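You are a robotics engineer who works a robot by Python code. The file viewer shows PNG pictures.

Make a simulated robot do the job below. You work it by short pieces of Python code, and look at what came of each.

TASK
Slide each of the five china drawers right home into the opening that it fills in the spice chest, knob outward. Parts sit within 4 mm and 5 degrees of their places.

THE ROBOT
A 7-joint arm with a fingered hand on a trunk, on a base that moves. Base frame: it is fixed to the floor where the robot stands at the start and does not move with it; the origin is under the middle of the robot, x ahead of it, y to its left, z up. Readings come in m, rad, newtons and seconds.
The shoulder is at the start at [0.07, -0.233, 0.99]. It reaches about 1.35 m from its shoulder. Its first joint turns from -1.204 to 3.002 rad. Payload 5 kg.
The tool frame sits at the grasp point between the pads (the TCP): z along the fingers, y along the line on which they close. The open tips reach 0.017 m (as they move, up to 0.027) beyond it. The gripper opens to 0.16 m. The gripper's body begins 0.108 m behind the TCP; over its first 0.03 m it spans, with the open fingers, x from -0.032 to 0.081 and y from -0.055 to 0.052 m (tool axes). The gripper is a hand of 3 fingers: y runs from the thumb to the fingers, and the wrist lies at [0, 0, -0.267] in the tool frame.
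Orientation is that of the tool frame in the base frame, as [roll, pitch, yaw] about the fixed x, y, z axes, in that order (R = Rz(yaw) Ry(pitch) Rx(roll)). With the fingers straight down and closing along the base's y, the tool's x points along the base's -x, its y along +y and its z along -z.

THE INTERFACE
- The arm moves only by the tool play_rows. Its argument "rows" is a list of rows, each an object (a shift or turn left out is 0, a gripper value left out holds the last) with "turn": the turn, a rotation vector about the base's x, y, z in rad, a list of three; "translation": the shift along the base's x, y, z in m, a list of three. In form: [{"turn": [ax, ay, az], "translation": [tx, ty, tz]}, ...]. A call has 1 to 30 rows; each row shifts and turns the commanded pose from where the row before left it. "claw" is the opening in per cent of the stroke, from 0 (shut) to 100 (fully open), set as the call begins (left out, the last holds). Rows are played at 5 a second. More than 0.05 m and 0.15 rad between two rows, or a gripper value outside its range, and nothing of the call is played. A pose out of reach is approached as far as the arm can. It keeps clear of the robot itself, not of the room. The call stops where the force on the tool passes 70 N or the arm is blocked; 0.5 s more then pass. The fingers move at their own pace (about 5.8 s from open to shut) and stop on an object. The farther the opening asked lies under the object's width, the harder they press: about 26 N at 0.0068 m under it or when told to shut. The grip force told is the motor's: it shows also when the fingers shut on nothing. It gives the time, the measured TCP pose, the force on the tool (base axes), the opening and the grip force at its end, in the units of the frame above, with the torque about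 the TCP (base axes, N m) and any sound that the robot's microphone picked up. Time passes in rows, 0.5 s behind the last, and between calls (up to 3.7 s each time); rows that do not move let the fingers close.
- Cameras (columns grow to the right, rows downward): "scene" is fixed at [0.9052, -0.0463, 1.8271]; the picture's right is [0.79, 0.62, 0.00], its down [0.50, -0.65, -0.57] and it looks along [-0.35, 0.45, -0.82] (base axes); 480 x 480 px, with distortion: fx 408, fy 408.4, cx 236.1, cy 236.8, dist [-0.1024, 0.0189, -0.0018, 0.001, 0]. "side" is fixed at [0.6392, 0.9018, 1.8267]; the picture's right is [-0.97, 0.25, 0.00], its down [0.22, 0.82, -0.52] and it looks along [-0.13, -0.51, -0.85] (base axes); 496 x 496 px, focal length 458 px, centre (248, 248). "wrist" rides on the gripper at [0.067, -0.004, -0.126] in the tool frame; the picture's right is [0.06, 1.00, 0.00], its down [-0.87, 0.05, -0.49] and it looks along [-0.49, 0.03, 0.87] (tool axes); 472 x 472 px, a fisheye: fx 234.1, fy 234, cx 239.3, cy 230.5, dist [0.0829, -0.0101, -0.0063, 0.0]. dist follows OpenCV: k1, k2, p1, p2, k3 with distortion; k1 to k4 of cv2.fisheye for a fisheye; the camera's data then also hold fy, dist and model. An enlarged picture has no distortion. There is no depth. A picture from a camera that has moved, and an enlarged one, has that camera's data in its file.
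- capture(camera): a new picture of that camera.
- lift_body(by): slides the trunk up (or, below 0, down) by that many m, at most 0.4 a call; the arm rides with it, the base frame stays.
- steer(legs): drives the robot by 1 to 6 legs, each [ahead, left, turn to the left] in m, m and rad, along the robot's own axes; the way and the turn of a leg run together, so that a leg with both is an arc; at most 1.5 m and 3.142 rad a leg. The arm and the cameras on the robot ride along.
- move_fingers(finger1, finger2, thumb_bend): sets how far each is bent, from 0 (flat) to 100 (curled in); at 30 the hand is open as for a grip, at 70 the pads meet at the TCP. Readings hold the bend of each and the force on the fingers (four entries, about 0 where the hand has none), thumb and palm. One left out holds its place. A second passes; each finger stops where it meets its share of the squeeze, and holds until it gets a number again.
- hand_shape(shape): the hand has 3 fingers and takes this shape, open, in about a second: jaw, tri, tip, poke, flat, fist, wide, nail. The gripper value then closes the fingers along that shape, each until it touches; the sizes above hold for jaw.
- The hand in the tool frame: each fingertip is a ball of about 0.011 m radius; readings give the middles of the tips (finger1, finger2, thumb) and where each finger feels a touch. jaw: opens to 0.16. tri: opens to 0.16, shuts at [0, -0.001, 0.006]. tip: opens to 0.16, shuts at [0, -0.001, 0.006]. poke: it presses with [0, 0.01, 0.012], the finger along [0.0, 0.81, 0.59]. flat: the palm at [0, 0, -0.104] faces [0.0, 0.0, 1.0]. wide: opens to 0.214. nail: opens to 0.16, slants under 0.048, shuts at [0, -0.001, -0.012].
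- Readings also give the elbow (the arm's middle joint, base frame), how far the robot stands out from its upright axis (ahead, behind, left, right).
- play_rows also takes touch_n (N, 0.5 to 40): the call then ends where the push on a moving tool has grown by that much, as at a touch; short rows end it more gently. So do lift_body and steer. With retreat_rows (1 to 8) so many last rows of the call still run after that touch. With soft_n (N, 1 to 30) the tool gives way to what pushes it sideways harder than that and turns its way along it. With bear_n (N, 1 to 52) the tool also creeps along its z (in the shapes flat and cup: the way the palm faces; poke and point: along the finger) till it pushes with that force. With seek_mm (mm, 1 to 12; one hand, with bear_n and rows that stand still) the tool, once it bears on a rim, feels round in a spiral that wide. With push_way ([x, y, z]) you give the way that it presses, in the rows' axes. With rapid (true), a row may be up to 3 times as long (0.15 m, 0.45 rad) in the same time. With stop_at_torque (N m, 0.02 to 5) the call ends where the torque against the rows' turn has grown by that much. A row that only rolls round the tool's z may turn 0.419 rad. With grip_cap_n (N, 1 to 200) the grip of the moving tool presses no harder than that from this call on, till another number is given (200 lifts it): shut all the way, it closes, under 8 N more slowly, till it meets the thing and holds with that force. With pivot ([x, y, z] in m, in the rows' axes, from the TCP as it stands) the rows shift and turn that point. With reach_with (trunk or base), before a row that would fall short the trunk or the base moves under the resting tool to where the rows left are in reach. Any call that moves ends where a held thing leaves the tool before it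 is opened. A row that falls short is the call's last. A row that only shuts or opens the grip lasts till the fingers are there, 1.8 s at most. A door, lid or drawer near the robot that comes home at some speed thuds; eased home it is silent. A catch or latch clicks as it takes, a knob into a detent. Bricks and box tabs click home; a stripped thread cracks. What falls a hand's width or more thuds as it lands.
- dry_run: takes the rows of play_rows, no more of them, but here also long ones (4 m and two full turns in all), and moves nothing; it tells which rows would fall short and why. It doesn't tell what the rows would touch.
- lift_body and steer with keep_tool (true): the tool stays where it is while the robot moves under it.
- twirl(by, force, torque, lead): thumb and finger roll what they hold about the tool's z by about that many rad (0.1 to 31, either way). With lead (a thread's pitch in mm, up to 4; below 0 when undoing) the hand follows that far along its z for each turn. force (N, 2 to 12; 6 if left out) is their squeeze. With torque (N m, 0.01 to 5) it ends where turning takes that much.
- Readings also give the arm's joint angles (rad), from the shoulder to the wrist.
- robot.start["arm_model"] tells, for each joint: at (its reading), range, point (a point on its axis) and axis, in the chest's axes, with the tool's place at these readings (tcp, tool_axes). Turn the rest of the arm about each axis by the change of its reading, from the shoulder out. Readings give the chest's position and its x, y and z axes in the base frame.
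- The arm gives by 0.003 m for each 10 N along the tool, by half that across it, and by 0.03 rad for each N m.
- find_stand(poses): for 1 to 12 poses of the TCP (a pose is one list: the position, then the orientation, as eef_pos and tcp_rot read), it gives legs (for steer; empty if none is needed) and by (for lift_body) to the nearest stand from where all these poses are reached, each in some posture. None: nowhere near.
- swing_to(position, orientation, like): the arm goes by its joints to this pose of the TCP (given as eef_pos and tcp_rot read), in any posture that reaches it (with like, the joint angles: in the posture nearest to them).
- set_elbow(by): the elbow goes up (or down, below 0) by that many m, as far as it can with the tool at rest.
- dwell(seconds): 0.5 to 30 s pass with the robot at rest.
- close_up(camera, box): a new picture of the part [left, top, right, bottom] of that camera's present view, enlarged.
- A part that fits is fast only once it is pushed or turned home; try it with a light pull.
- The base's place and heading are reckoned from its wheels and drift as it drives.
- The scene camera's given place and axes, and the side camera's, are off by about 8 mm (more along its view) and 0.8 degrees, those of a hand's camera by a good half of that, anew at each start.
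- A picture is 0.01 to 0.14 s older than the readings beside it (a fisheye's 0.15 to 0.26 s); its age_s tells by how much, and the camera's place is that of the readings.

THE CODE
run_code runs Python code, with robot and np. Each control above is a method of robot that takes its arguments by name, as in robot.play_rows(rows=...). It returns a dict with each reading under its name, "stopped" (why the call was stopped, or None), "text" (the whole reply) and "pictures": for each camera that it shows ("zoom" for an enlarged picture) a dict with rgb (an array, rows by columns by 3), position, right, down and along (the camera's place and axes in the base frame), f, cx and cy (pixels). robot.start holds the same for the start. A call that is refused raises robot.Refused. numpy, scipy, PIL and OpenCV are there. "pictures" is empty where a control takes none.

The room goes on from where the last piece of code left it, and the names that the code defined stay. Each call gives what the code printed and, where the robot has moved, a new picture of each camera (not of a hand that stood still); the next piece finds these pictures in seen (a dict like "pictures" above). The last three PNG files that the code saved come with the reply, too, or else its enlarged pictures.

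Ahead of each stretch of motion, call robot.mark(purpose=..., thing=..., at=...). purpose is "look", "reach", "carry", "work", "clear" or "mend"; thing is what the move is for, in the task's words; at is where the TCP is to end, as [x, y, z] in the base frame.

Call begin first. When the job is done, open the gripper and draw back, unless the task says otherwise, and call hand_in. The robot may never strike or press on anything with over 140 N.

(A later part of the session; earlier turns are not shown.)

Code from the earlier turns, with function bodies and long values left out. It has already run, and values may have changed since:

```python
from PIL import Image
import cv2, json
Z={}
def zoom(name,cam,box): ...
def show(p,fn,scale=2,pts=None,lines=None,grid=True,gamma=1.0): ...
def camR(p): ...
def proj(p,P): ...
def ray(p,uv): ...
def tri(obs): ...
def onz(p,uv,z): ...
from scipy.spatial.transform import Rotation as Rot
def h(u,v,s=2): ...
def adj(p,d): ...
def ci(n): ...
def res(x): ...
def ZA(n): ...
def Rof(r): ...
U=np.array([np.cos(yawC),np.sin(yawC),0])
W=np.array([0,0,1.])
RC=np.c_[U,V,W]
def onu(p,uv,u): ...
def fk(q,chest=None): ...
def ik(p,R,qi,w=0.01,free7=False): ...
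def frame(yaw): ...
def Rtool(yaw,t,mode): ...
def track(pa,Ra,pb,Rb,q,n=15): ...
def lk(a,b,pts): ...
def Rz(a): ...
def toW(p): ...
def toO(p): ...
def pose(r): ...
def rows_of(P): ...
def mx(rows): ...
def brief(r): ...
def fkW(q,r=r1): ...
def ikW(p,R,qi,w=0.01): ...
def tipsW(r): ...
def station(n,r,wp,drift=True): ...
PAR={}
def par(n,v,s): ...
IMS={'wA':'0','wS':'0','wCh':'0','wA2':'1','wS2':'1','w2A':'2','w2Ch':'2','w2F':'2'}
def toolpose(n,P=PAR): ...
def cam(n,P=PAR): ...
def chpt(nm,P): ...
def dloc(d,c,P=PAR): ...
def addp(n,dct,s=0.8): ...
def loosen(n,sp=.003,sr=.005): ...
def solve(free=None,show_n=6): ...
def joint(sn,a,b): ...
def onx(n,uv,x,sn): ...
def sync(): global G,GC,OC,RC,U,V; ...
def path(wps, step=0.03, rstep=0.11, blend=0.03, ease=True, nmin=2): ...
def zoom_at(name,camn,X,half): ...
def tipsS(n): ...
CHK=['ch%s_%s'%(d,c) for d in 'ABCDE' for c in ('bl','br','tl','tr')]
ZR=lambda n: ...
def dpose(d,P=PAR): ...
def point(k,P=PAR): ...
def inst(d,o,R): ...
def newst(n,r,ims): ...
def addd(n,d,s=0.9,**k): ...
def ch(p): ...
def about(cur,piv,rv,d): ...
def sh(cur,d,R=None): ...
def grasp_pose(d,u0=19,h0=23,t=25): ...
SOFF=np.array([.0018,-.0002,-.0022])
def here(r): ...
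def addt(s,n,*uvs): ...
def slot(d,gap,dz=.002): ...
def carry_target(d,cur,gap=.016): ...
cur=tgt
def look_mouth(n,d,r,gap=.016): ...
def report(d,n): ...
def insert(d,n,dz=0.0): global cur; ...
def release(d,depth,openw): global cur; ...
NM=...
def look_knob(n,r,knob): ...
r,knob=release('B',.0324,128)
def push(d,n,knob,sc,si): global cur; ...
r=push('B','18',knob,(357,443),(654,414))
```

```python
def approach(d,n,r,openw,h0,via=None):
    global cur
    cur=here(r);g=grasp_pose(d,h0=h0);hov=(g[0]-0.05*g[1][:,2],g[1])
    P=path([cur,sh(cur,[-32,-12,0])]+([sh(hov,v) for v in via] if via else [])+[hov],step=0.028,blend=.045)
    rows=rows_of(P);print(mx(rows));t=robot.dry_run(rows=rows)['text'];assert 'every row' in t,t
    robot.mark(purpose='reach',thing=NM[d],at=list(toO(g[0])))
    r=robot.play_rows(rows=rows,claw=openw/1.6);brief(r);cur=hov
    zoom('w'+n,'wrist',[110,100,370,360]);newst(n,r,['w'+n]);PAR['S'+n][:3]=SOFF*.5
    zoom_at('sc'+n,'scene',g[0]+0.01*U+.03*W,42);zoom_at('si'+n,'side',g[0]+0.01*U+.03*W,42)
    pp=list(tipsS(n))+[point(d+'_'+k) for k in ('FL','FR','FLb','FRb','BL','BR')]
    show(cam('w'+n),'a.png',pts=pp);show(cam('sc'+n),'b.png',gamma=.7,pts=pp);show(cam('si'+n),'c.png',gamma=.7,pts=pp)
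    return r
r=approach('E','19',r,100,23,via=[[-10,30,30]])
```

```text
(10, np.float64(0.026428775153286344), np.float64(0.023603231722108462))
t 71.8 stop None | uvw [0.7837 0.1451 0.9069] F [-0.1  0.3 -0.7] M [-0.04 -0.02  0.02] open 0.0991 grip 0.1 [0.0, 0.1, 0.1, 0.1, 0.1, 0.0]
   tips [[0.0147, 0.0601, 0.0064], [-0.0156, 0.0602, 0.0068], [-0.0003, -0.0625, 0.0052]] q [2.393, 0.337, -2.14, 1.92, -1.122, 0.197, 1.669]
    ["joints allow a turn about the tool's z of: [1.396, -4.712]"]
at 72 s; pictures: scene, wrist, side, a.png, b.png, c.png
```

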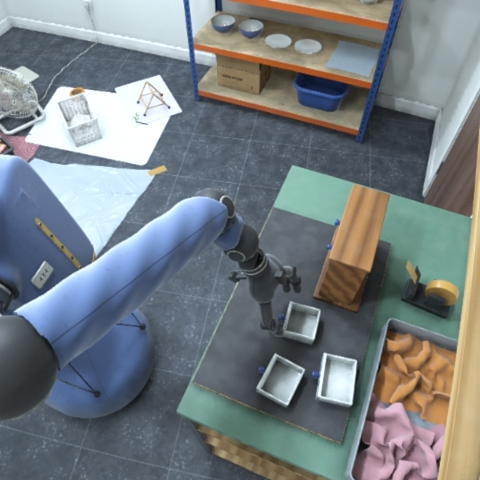

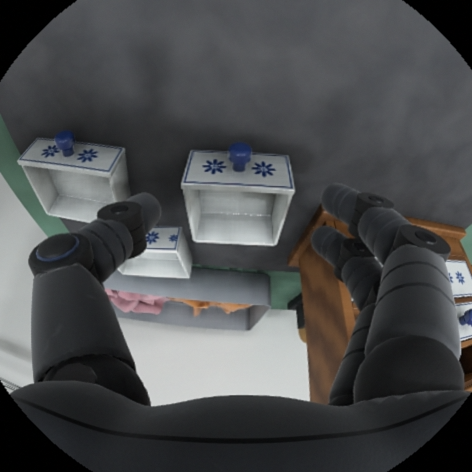

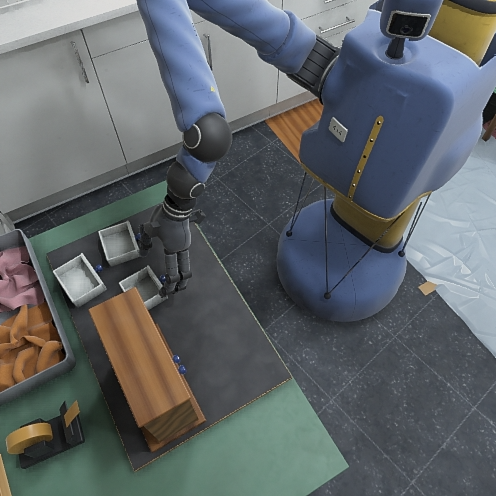

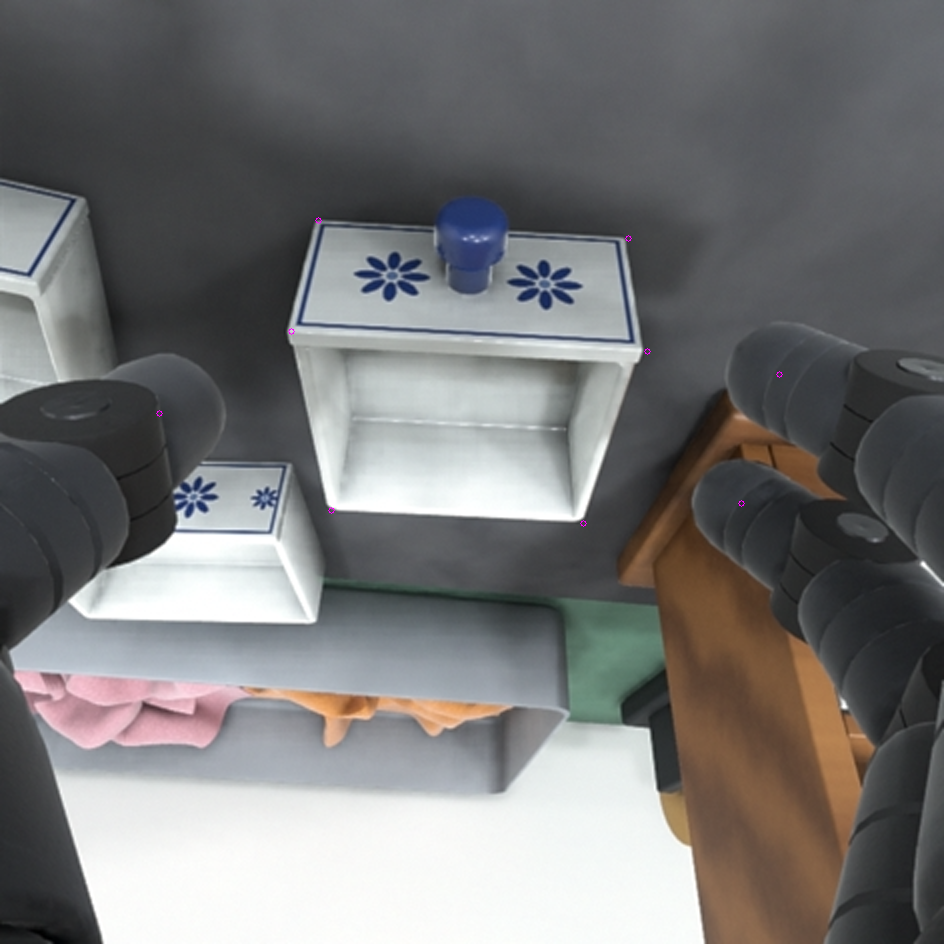

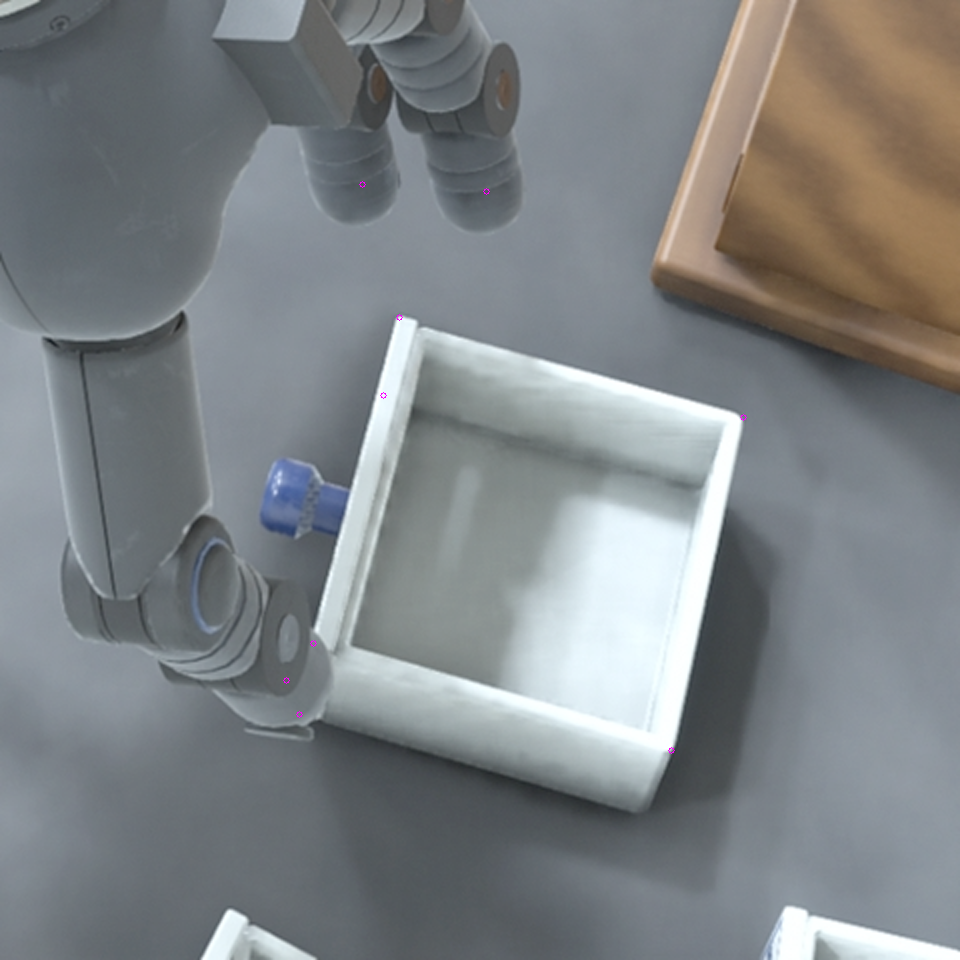

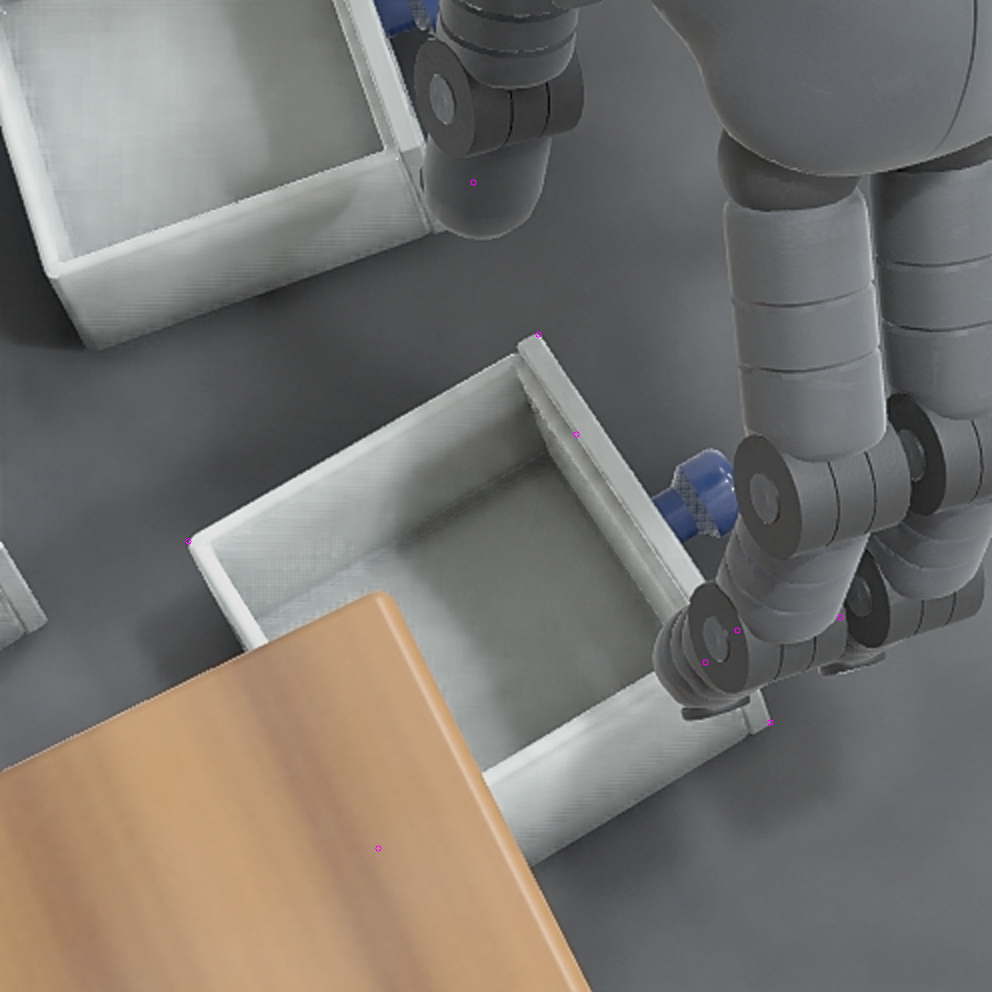

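```python
par('flE',[-.019,.019],.003)
addd('w19','E',FR=(288,334),FL=(644,351),FRb=(316,220),FLb=(626,237),BR=(328,512),BL=(584,522));addd('w19','E',.5,f0=(392,275),f1=(545,284))
addd('w19','C',FL=(37,280),FLb=(86,197));addd('w19','D',FL=(277,538),FLb=(292,462),BL=(316,624))
addt('19','sc19',(355,181),(479,189),(279,675));addt('19','si19',None,(707,655),(483,179))
def grip(d,n,h0):
    global cur
    solve(['S'+n,'fl'+d],2);print(PAR['S'+n],PAR['fl'+d])
    cur=toolpose(n);g=grasp_pose(d,u0=18,h0=h0);print((g[0]-cur[0])@RC,Rot.from_matrix(g[1]@cur[1].T).as_rotvec())
    assert np.linalg.norm(g[0]-cur[0]-0.05*g[1][:,2])<0.008
    r=robot.play_rows(rows=rows_of(path([cur,g],step=0.012)));brief(r);cur=g
    r=robot.play_rows(rows=ZR(2),claw=0,grip_cap_n=14);brief(r)
    return r
def carry(d,n,wps):
    global cur
    tgt=carry_target(d,cur)
    rows=rows_of(path([cur]+wps(cur,tgt)+[tgt],step=0.026,blend=.04));print(mx(rows));t=robot.dry_run(rows=rows)['text'];assert 'every row' in t,t
    robot.mark(purpose='carry',thing=NM[d],at=list(toO(tgt[0]+.05*U)))
    r=robot.play_rows(rows=rows);brief(r);cur=tgt
    look_mouth(n,d,r);return r
r=grip('E','19',23)
ff=r['finger forces']
if min(ff[0],ff[1])>4 and ff[4]>9:
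    r=carry('E','20',lambda c,t:[sh(c,[-8,0,40]),sh(c,[-68,5,100]),sh(t,[-22,-25,0])])
```

```text
rms 0.77 [(('B@16_FL', 'w16'), 3.5), (('3', 1, 'si3'), -3.4)]
[-0.0002 -0.0001  0.0003 -0.0016  0.0018 -0.0036] [-0.0197  0.0184]
[ 0.0212  0.0011 -0.0478] [0.0028 0.002  0.0104]
t 73.4 stop None | uvw [0.8055 0.1465 0.8591] F [ 0.3 -0.5 -0.9] M [-0.01  0.01  0.  ] open 0.0991 grip 0.2 [0.0, 0.1, 0.0, 0.0, 0.1, 0.0]
   tips [[0.0147, 0.0601, 0.0064], [-0.0156, 0.0602, 0.0068], [-0.0003, -0.0625, 0.0052]] q [2.327, 0.328, -2.171, 1.899, -1.086, 0.133, 1.649]
    ["joints allow a turn about the tool's z of: [1.396, -4.712]"]
t 75.1 stop None | uvw [0.8054 0.1463 0.8594] F [ 0.2  0.5 -0.8] M [ 0.01  0.01 -0.02] open 0.077 grip 13.6 [6.7, 5.9, 0.0, 0.1, 12.5, 0.1]
   tips [[0.0155, 0.048, 0.0055], [-0.0148, 0.0487, 0.0062], [-0.0004, -0.0516, 0.0051]] q [2.327, 0.328, -2.171, 1.899, -1.087, 0.134, 1.649]
    ['mean force: [-0.01, 0.0, -0.02]', 'touch: [[0.0148, 0.0391, 0.0066], [-0.0152, 0.0402, 0.0058], [0.0004, -0.0414, 0.0062]]', "joints allow a turn about the tool's z of: [1.396, -4.712]"]
(13, np.float64(0.024541999777479527), np.float64(0.018540657686277606))
t 78.1 stop None | uvw [0.7681 0.2956 0.9696] F [ 0.6 -0.3 -1.5] M [0.02 0.04 0.02] open 0.077 grip 14.2 [7.0, 6.2, 0.0, 0.0, 13.3, 0.0]
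   tips [[0.0155, 0.048, 0.0055], [-0.0147, 0.0484, 0.0059], [-0.0004, -0.0516, 0.0051]] q [2.393, 0.072, -2.056, 1.632, -1.203, 0.361, 1.74]
    ['touch: [[0.0151, 0.0404, 0.0062], [-0.0144, 0.0398, 0.0059], [0.0004, -0.0433, 0.0054]]', "joints allow a turn about the tool's z of: [1.222, -5.061]"]
at 78 s; pictures: scene, wrist, side, a.png, b.png, c.png
```

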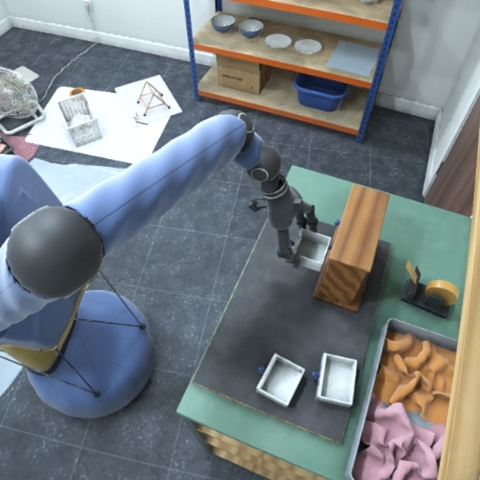

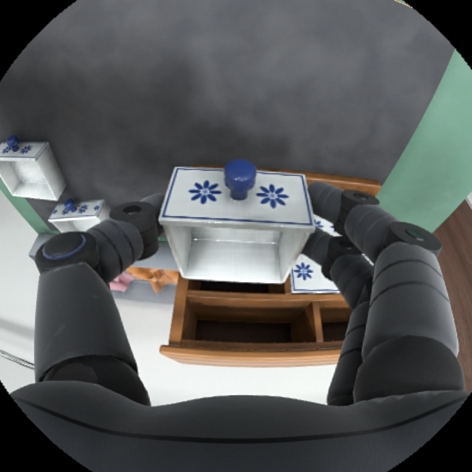

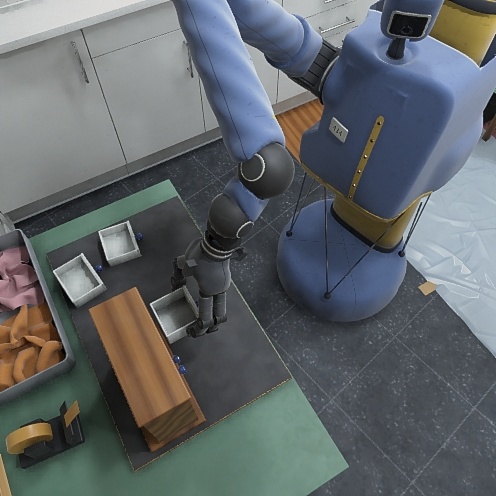

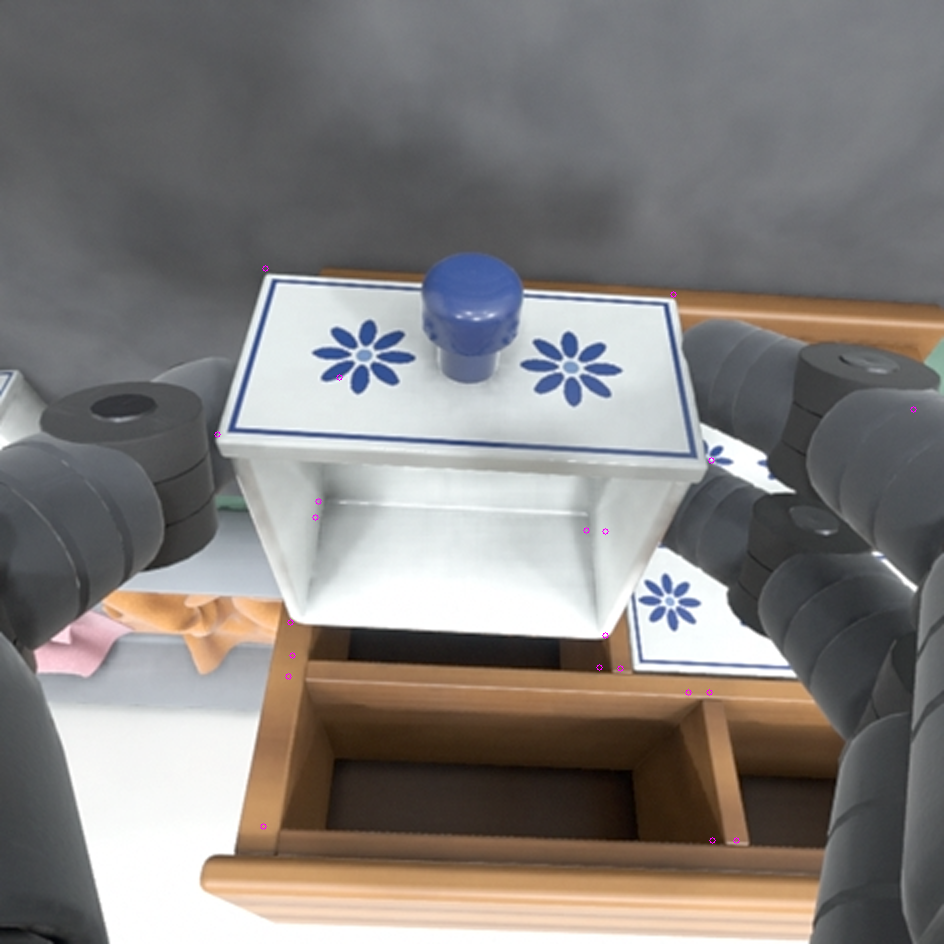

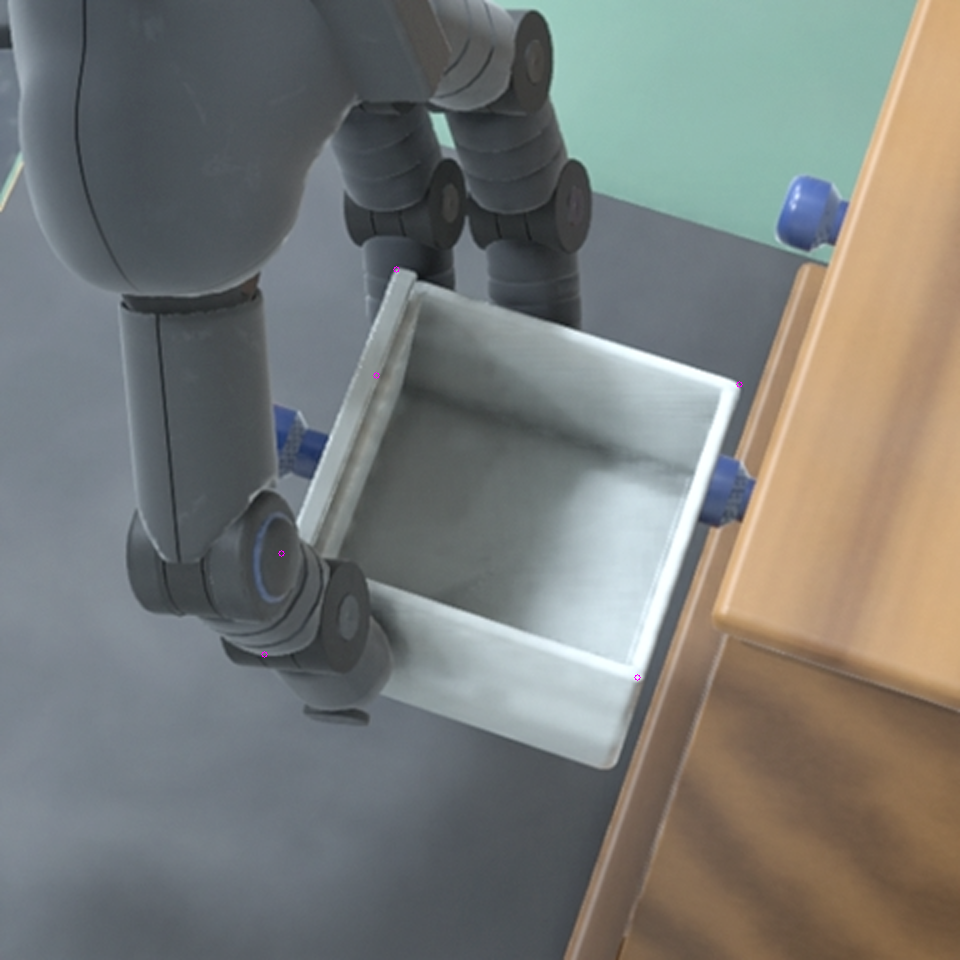

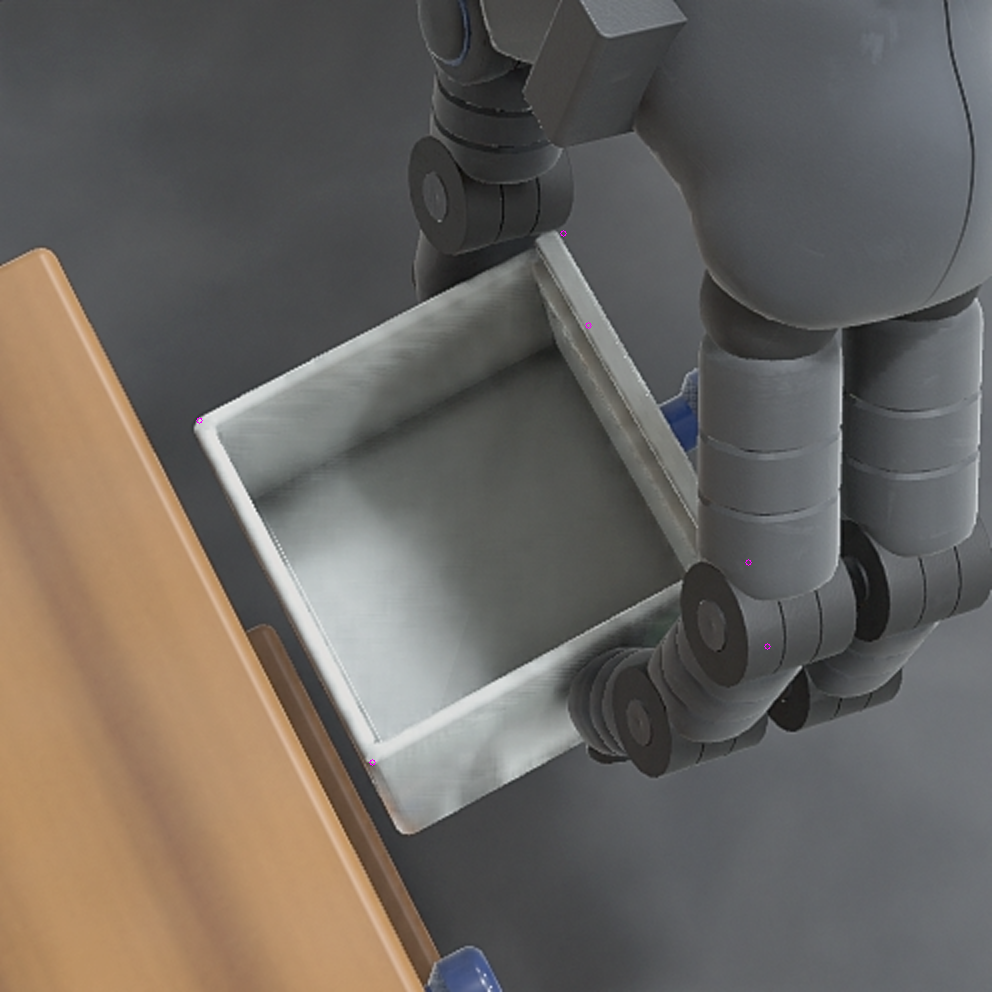

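```python
addd('w20','E@20',FR=(217,439),FL=(707,465),FRb=(266,273),FLb=(675,297),BR=(293,623),BL=(606,639));addd('w20','E@20',.5,f0=(364,356),f1=(571,368))
addp('w20',dict(chE_tr=(309,659),chD_br=(306,680),chE_tl=(613,672),chB_tr=(632,673),chD_bl=(701,699),chC_br=(723,700),chD_tr=(281,829),chD_tl=(726,846),chC_tr=(749,847)))
addd('sc20','E@20',1.3,FL=(399,267),BL=(741,385),BR=(640,677));addd('si20','E@20',1.3,FR=(556,229),BR=(193,423),BL=(366,760))
report('E','20')
```

```text
rms 0.83 [(('chD_tr', 'w20'), -3.7), (('B@16_FL', 'w16'), 3.5), (('3', 1, 'si3'), -3.4)]
S [ 0.0015 -0.0021 -0.0024 -0.0123  0.0053 -0.0202] rpy [0.0069 0.0096 0.0004]
chE_bl [-0.     -0.0209  0.9404]
chE_tr [ 0.     -0.105   0.9845]
E@20_BL [-0.0154 -0.0238  0.9816]
E@20_BR [-0.0154 -0.105   0.981 ]
E@20_BLb [-0.0158 -0.0236  0.942 ]
E@20_BRb [-0.0158 -0.1048  0.9415]
E@20_FLb [-0.0953 -0.0234  0.9428]
E@20_FRb [-0.0952 -0.105   0.9422]
tips [[-0.0898 -0.0153  0.9578]
 [-0.0624 -0.0153  0.9699]
 [-0.0779 -0.1151  0.9651]]
res [('E@20_FRb', 'w20', [2.1, 1.1]), ('E@20_BR', 'w20', [2.4, 0.1]), ('E@20_BL', 'w20', [2.3, -0.1]), ('chE_tr', 'w20', [-2.3, -0.1]), ('chD_br', 'w20', [-2.6, -0.2]), ('chD_tr', 'w20', [-3.0, -0.2]), ('E@20_FL', 'sc20', [-1.1, 3.3]), ('E@20_BL', 'sc20', [-0.7, 3.1]), ('E@20_BR', 'sc20', [-1.3, 4.4]), ('E@20_BR', 'si20', [0.6, -2.9])]
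at 78 s; pictures: none, as the robot has not moved
```

```python
zoom('scCh2','scene',[285,180,420,315]);zoom('siCh2','side',[55,280,245,470])
pts=[h(478,37),h(304,551),h(736,108),h(596,645),h(197,822),h(505,930)];print(lk(Z['scCh'],Z['scCh2'],pts)-pts)
pts=[h(709,612),h(440,766),h(176,154),h(789,735),h(505,900)];print(lk(Z['siCh'],Z['siCh2'],pts)-pts)
zoom('w20b','wrist',[110,100,370,360]);pts=[h(364,356),h(571,368),h(669,601),h(205,865),h(735,845)];print(lk(Z['w20'],Z['w20b'],pts)-pts)
zoom('w20c','wrist',[155,200,345,390]);IMS['w20c']='20'
show(cam('w20c'),'a.png',gamma=.7,pts=[point(k) for k in CHK]+[point('E@20_BL'),point('E@20_BR')])
Image.fromarray(cv2.resize(np.dstack([Z['scCh']['rgb'][...,0],Z['scCh2']['rgb'][...,0],Z['scCh2']['rgb'][...,0]]),None,fx=2,fy=2)).save('b.png')
```

```text
[[   0.5509    0.1149]
 [-135.6651 -247.3163]
 [   0.4756    0.1139]
 [   0.2999    0.0827]
 [-150.9607   12.0588]
 [   0.0406    0.0884]]
[[ -18.6516 -159.6065]
 [  -0.4509    0.3996]
 [  -0.2377    0.0913]
 [ 125.8596  -59.7271]
 [  -0.5241    0.187 ]]
[[-0.0022  0.0039]
 [-0.0034  0.0051]
 [-0.0035 -0.0015]
 [-0.2027 -0.0063]
 [ 0.0001 -0.0114]]
at 78 s; pictures: a.png, b.png
```

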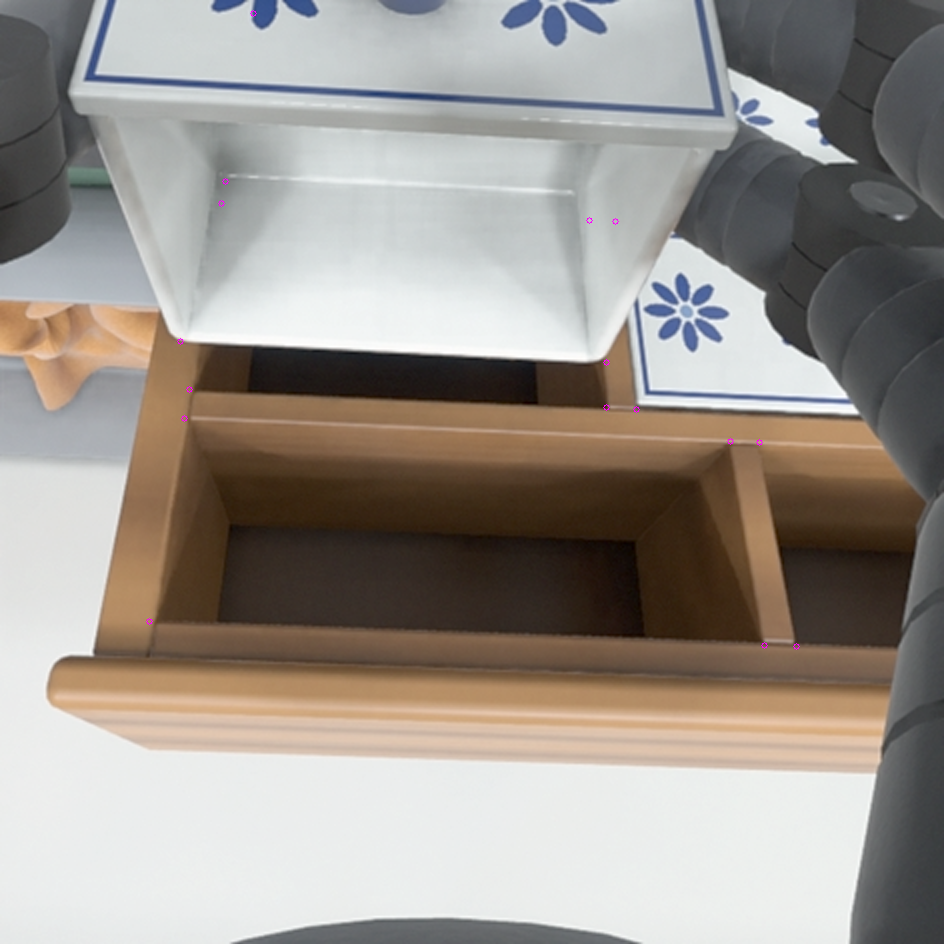

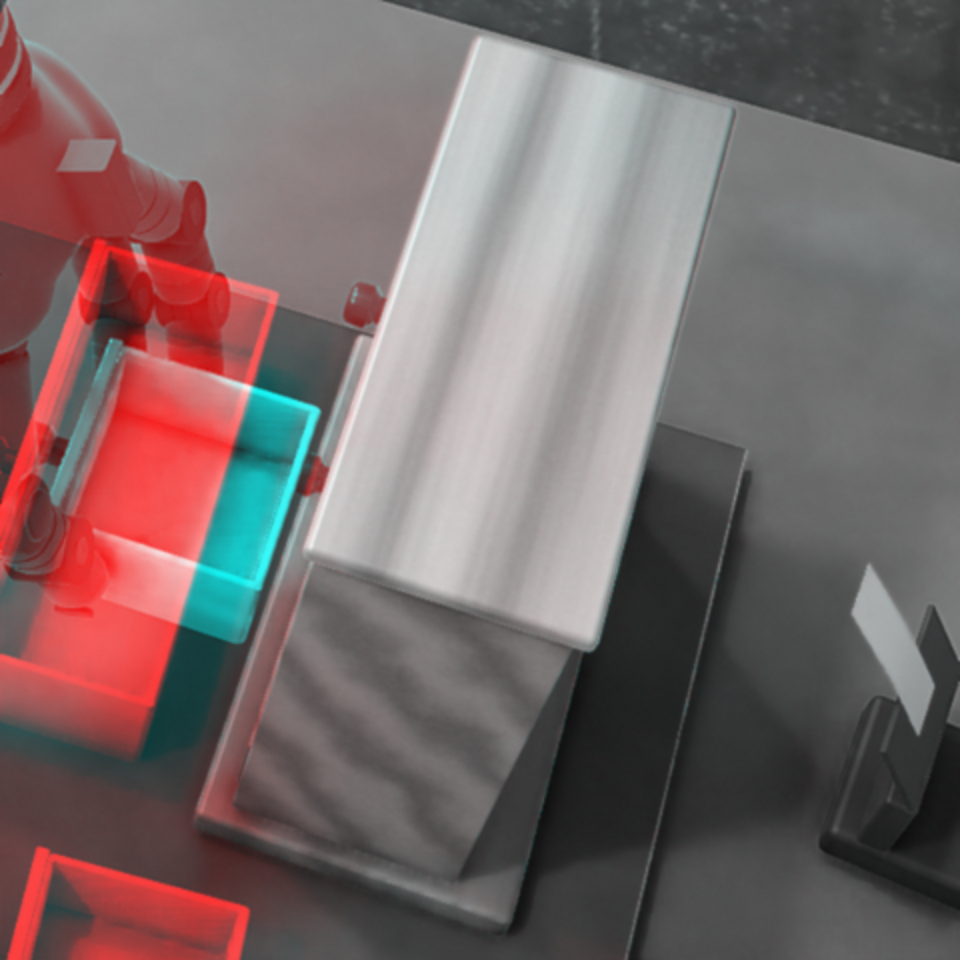

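```python
def to_mouth(d,n,dv=0,dz=0,gap=.003):
    global cur,REST,DEPTH
    cur=toolpose(n);k=d+'@'+n;o,R=dpose(k)
    piv=(point(k+'_BL')+point(k+'_BRb'))/2;mid=(point('ch%s_bl'%d)+point('ch%s_tr'%d))/2
    rv=-Rot.from_matrix(RC.T@R).as_rotvec()*0.8;e=ch(mid)-ch(piv)
    go=-ch(tipsS(n))[1,0]-.0105-.0025
    tgt=about(cur,piv,rv,[e[0]-gap,e[1]+dv,e[2]+dz]);REST=go-(e[0]-gap);DEPTH=go-e[0]
    print('corr',e,rv,'rest',REST,'depth',DEPTH)
    r=robot.play_rows(rows=rows_of(path([cur,tgt],step=0.0045,ease=False)));brief(r);cur=tgt
    zoom('wm','wrist',[155,190,325,360]);show(Z['wm'],'a.png',gamma=.7)
    return r
r=to_mouth('E','20',dv=.0002,dz=-.0002)
```

```text
corr [0.0156 0.0014 0.0009] [-0.0055 -0.0077 -0.0003] rest 0.03674366532886618 depth 0.03374366532886618
t 79.0 stop None | uvw [0.7817 0.2985 0.9707] F [ 0.2 -0.4 -2.7] M [-0.01  0.05  0.01] open 0.077 grip 13.8 [7.0, 6.2, 0.0, 0.0, 13.4, 0.0]
   tips [[0.0155, 0.048, 0.0055], [-0.0147, 0.0484, 0.0059], [-0.0004, -0.0516, 0.0051]] q [2.395, 0.061, -2.079, 1.609, -1.189, 0.361, 1.724]
    ['touch: [[0.015, 0.0393, 0.006], [-0.0155, 0.0401, 0.0062], [0.0, -0.0429, 0.0049]]', "joints allow a turn about the tool's z of: [1.222, -4.887]"]
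at 79 s; pictures: scene, wrist, side, a.png
```

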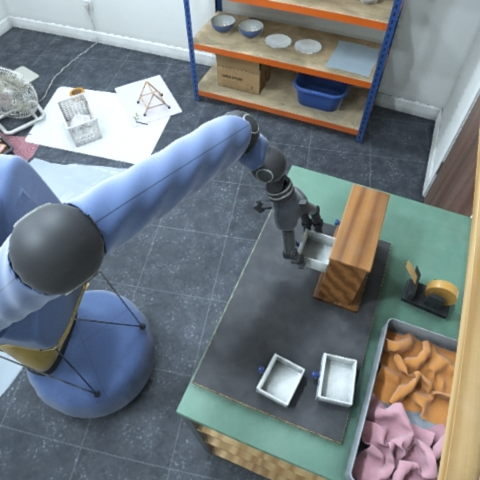

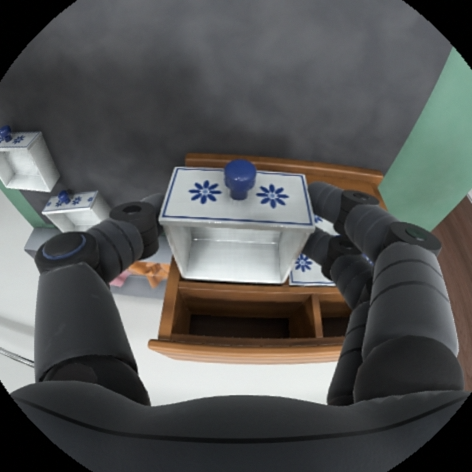

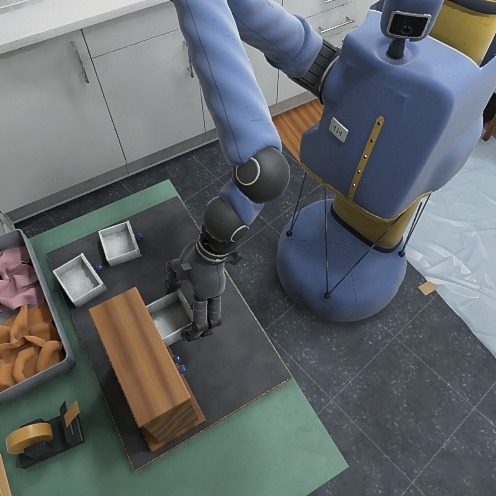

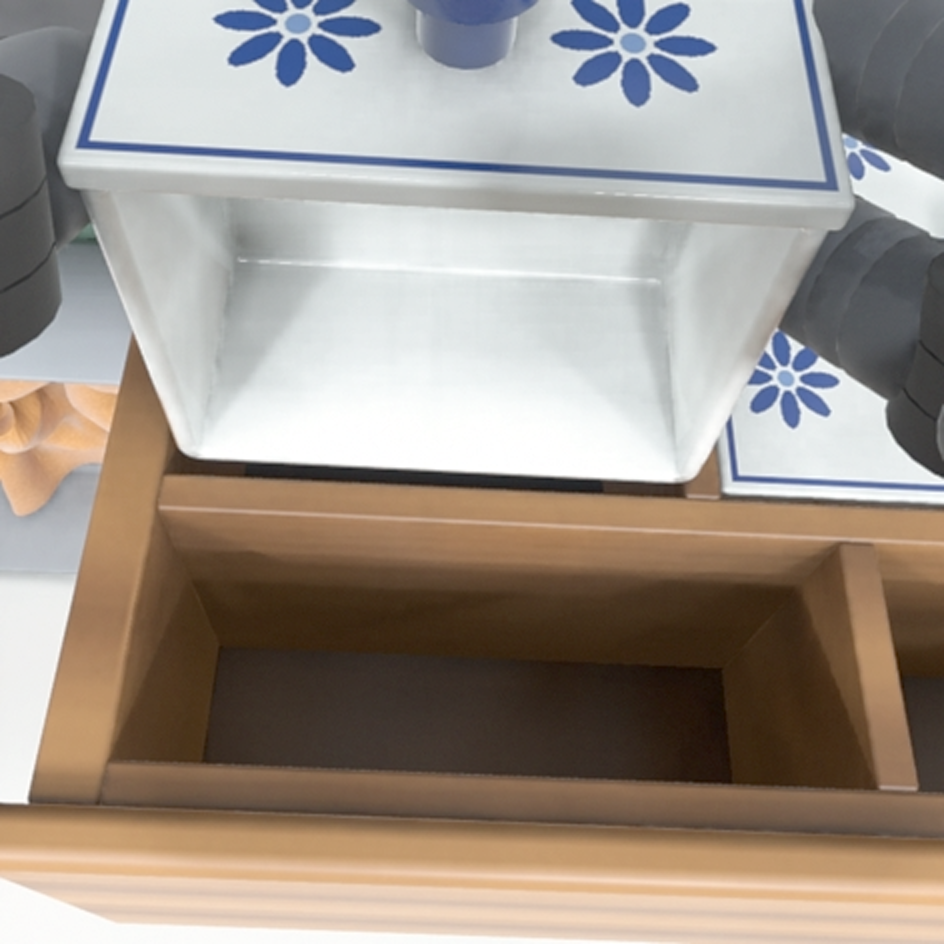

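```python
def trim(du,dv,dz):
    global cur,REST
    tgt=sh(cur,[du,dv,dz]);REST-=du*1e-3
    r=robot.play_rows(rows=rows_of(path([cur,tgt],nmin=2,ease=False)));brief(r);cur=tgt
    zoom('wm','wrist',[155,190,325,360]);show(Z['wm'],'a.png',gamma=.7);return r
r=trim(1.2,-1.6,-.3)
```

```text
t 79.7 stop None | uvw [0.7819 0.297  0.9703] F [-0.2 -0.7 -2. ] M [-0.03  0.09 -0.01] open 0.077 grip 13.9 [7.0, 6.4, 0.1, 0.0, 13.3, 0.0]
   tips [[0.0155, 0.048, 0.0055], [-0.0147, 0.0484, 0.0059], [-0.0004, -0.0516, 0.0051]] q [2.393, 0.065, -2.079, 1.613, -1.187, 0.36, 1.724]
    ['touch: [[0.0154, 0.0393, 0.0059], [-0.0149, 0.0402, 0.0057], [-0.0005, -0.0429, 0.0055]]', "joints allow a turn about the tool's z of: [1.222, -4.887]"]
at 80 s; pictures: scene, wrist, side, a.png
```

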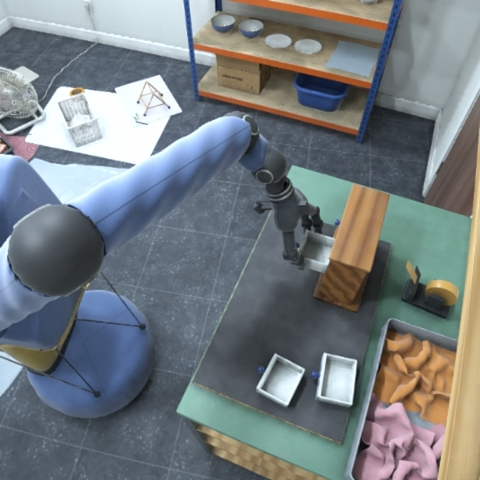

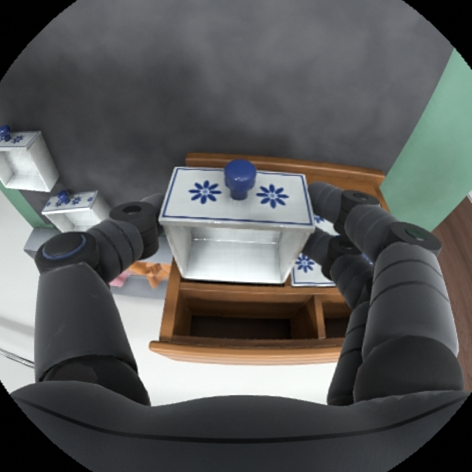

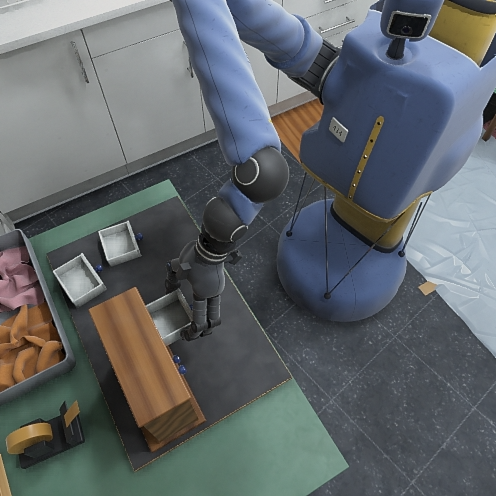

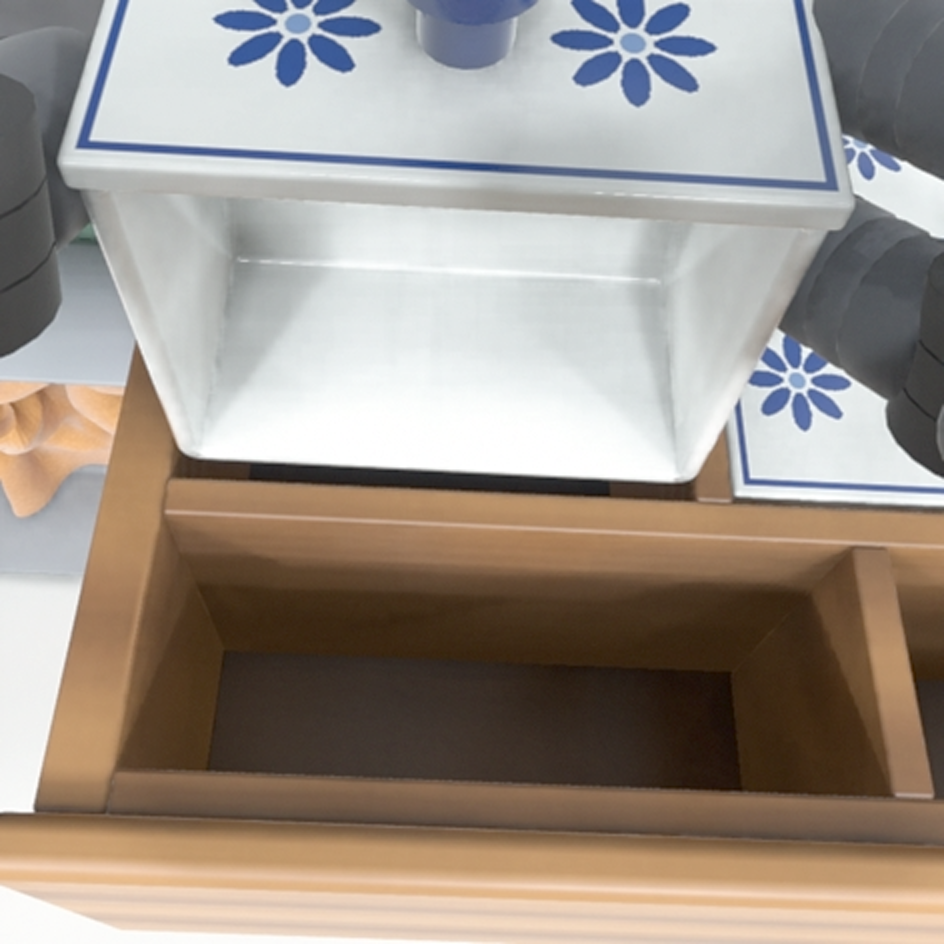

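```python
def slide(dv=0,dz=0):
    global cur
    tgt=sh(cur,[REST*1e3,dv,dz-.3])
    r=robot.play_rows(rows=rows_of(path([cur,sh(cur,[1.8,dv,dz]),tgt],step=0.005,blend=.0005)),touch_n=5);brief(r)
    if not r['stopped']: cur=tgt
    return r
r=slide(-.5)
if not r['stopped']:
    r,knob=release('E',DEPTH,93);look_knob('21',r,knob)
```

```text
t 81.8 stop None | uvw [0.8182 0.2969 0.9691] F [-0.8  1.  -1.7] M [0.01 0.03 0.01] open 0.077 grip 14.0 [7.2, 6.7, 0.0, 0.0, 13.1, 0.1]
   tips [[0.0155, 0.048, 0.0055], [-0.0147, 0.0484, 0.0059], [-0.0004, -0.0516, 0.0051]] q [2.367, 0.059, -2.105, 1.536, -1.183, 0.361, 1.658]
    ['touch: [[0.015, 0.0401, 0.0059], [-0.0143, 0.0403, 0.006], [0.0001, -0.0431, 0.0054]]', "joints allow a turn about the tool's z of: [1.396, -4.887]"]
t 82.8 stop None | uvw [0.8184 0.2968 0.9672] F [-0.2  1.5 -1.9] M [-0.03  0.01  0.01] open 0.077 grip 13.5 [7.4, 6.6, 0.0, 0.1, 13.4, 0.1]
   tips [[0.0155, 0.048, 0.0055], [-0.0147, 0.0484, 0.0059], [-0.0004, -0.0516, 0.0051]] q [2.382, 0.052, -2.117, 1.592, -1.169, 0.276, 1.714]
    ['touch: [[0.0145, 0.0401, 0.0062], [-0.0152, 0.0408, 0.006], [-0.0006, -0.0427, 0.0043]]', "joints allow a turn about the tool's z of: [1.396, -4.887]"]
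t 83.9 stop None | uvw [0.8184 0.2965 0.9668] F [-0.1 -0.1  0.2] M [ 0.03 -0.01  0.02] open 0.0922 grip 0.0 [0.0, 0.1, 0.1, 0.0, 0.1, 0.0]
   tips [[0.015, 0.0576, 0.006], [-0.0148, 0.0564, 0.0059], [0.0, -0.059, 0.0042]] q [2.382, 0.054, -2.115, 1.593, -1.168, 0.274, 1.716]
    ['mean force: [-0.3, 0.48, -0.12]', "joints allow a turn about the tool's z of: [1.396, -4.887]"]
knob [-0.0654 -0.0629  0.9548] [-68.4573 -55.1556 -11.9761]
t 86.3 stop None | uvw [0.7511 0.243  0.9544] F [ 0.1  0.6 -0.1] M [-0.01  0.04  0.  ] open 0.0926 grip 0.1 [0.0, 0.0, 0.0, 0.1, 0.1, 0.0]
   tips [[0.015, 0.0576, 0.006], [-0.0148, 0.0564, 0.0059], [0.0, -0.059, 0.0042]] q [2.429, 0.148, -2.066, 1.836, -1.189, 0.223, 1.847]
    ["joints allow a turn about the tool's z of: [1.222, -5.061]"]
at 86 s; pictures: scene, wrist, side, a.png, b.png, c.png
```

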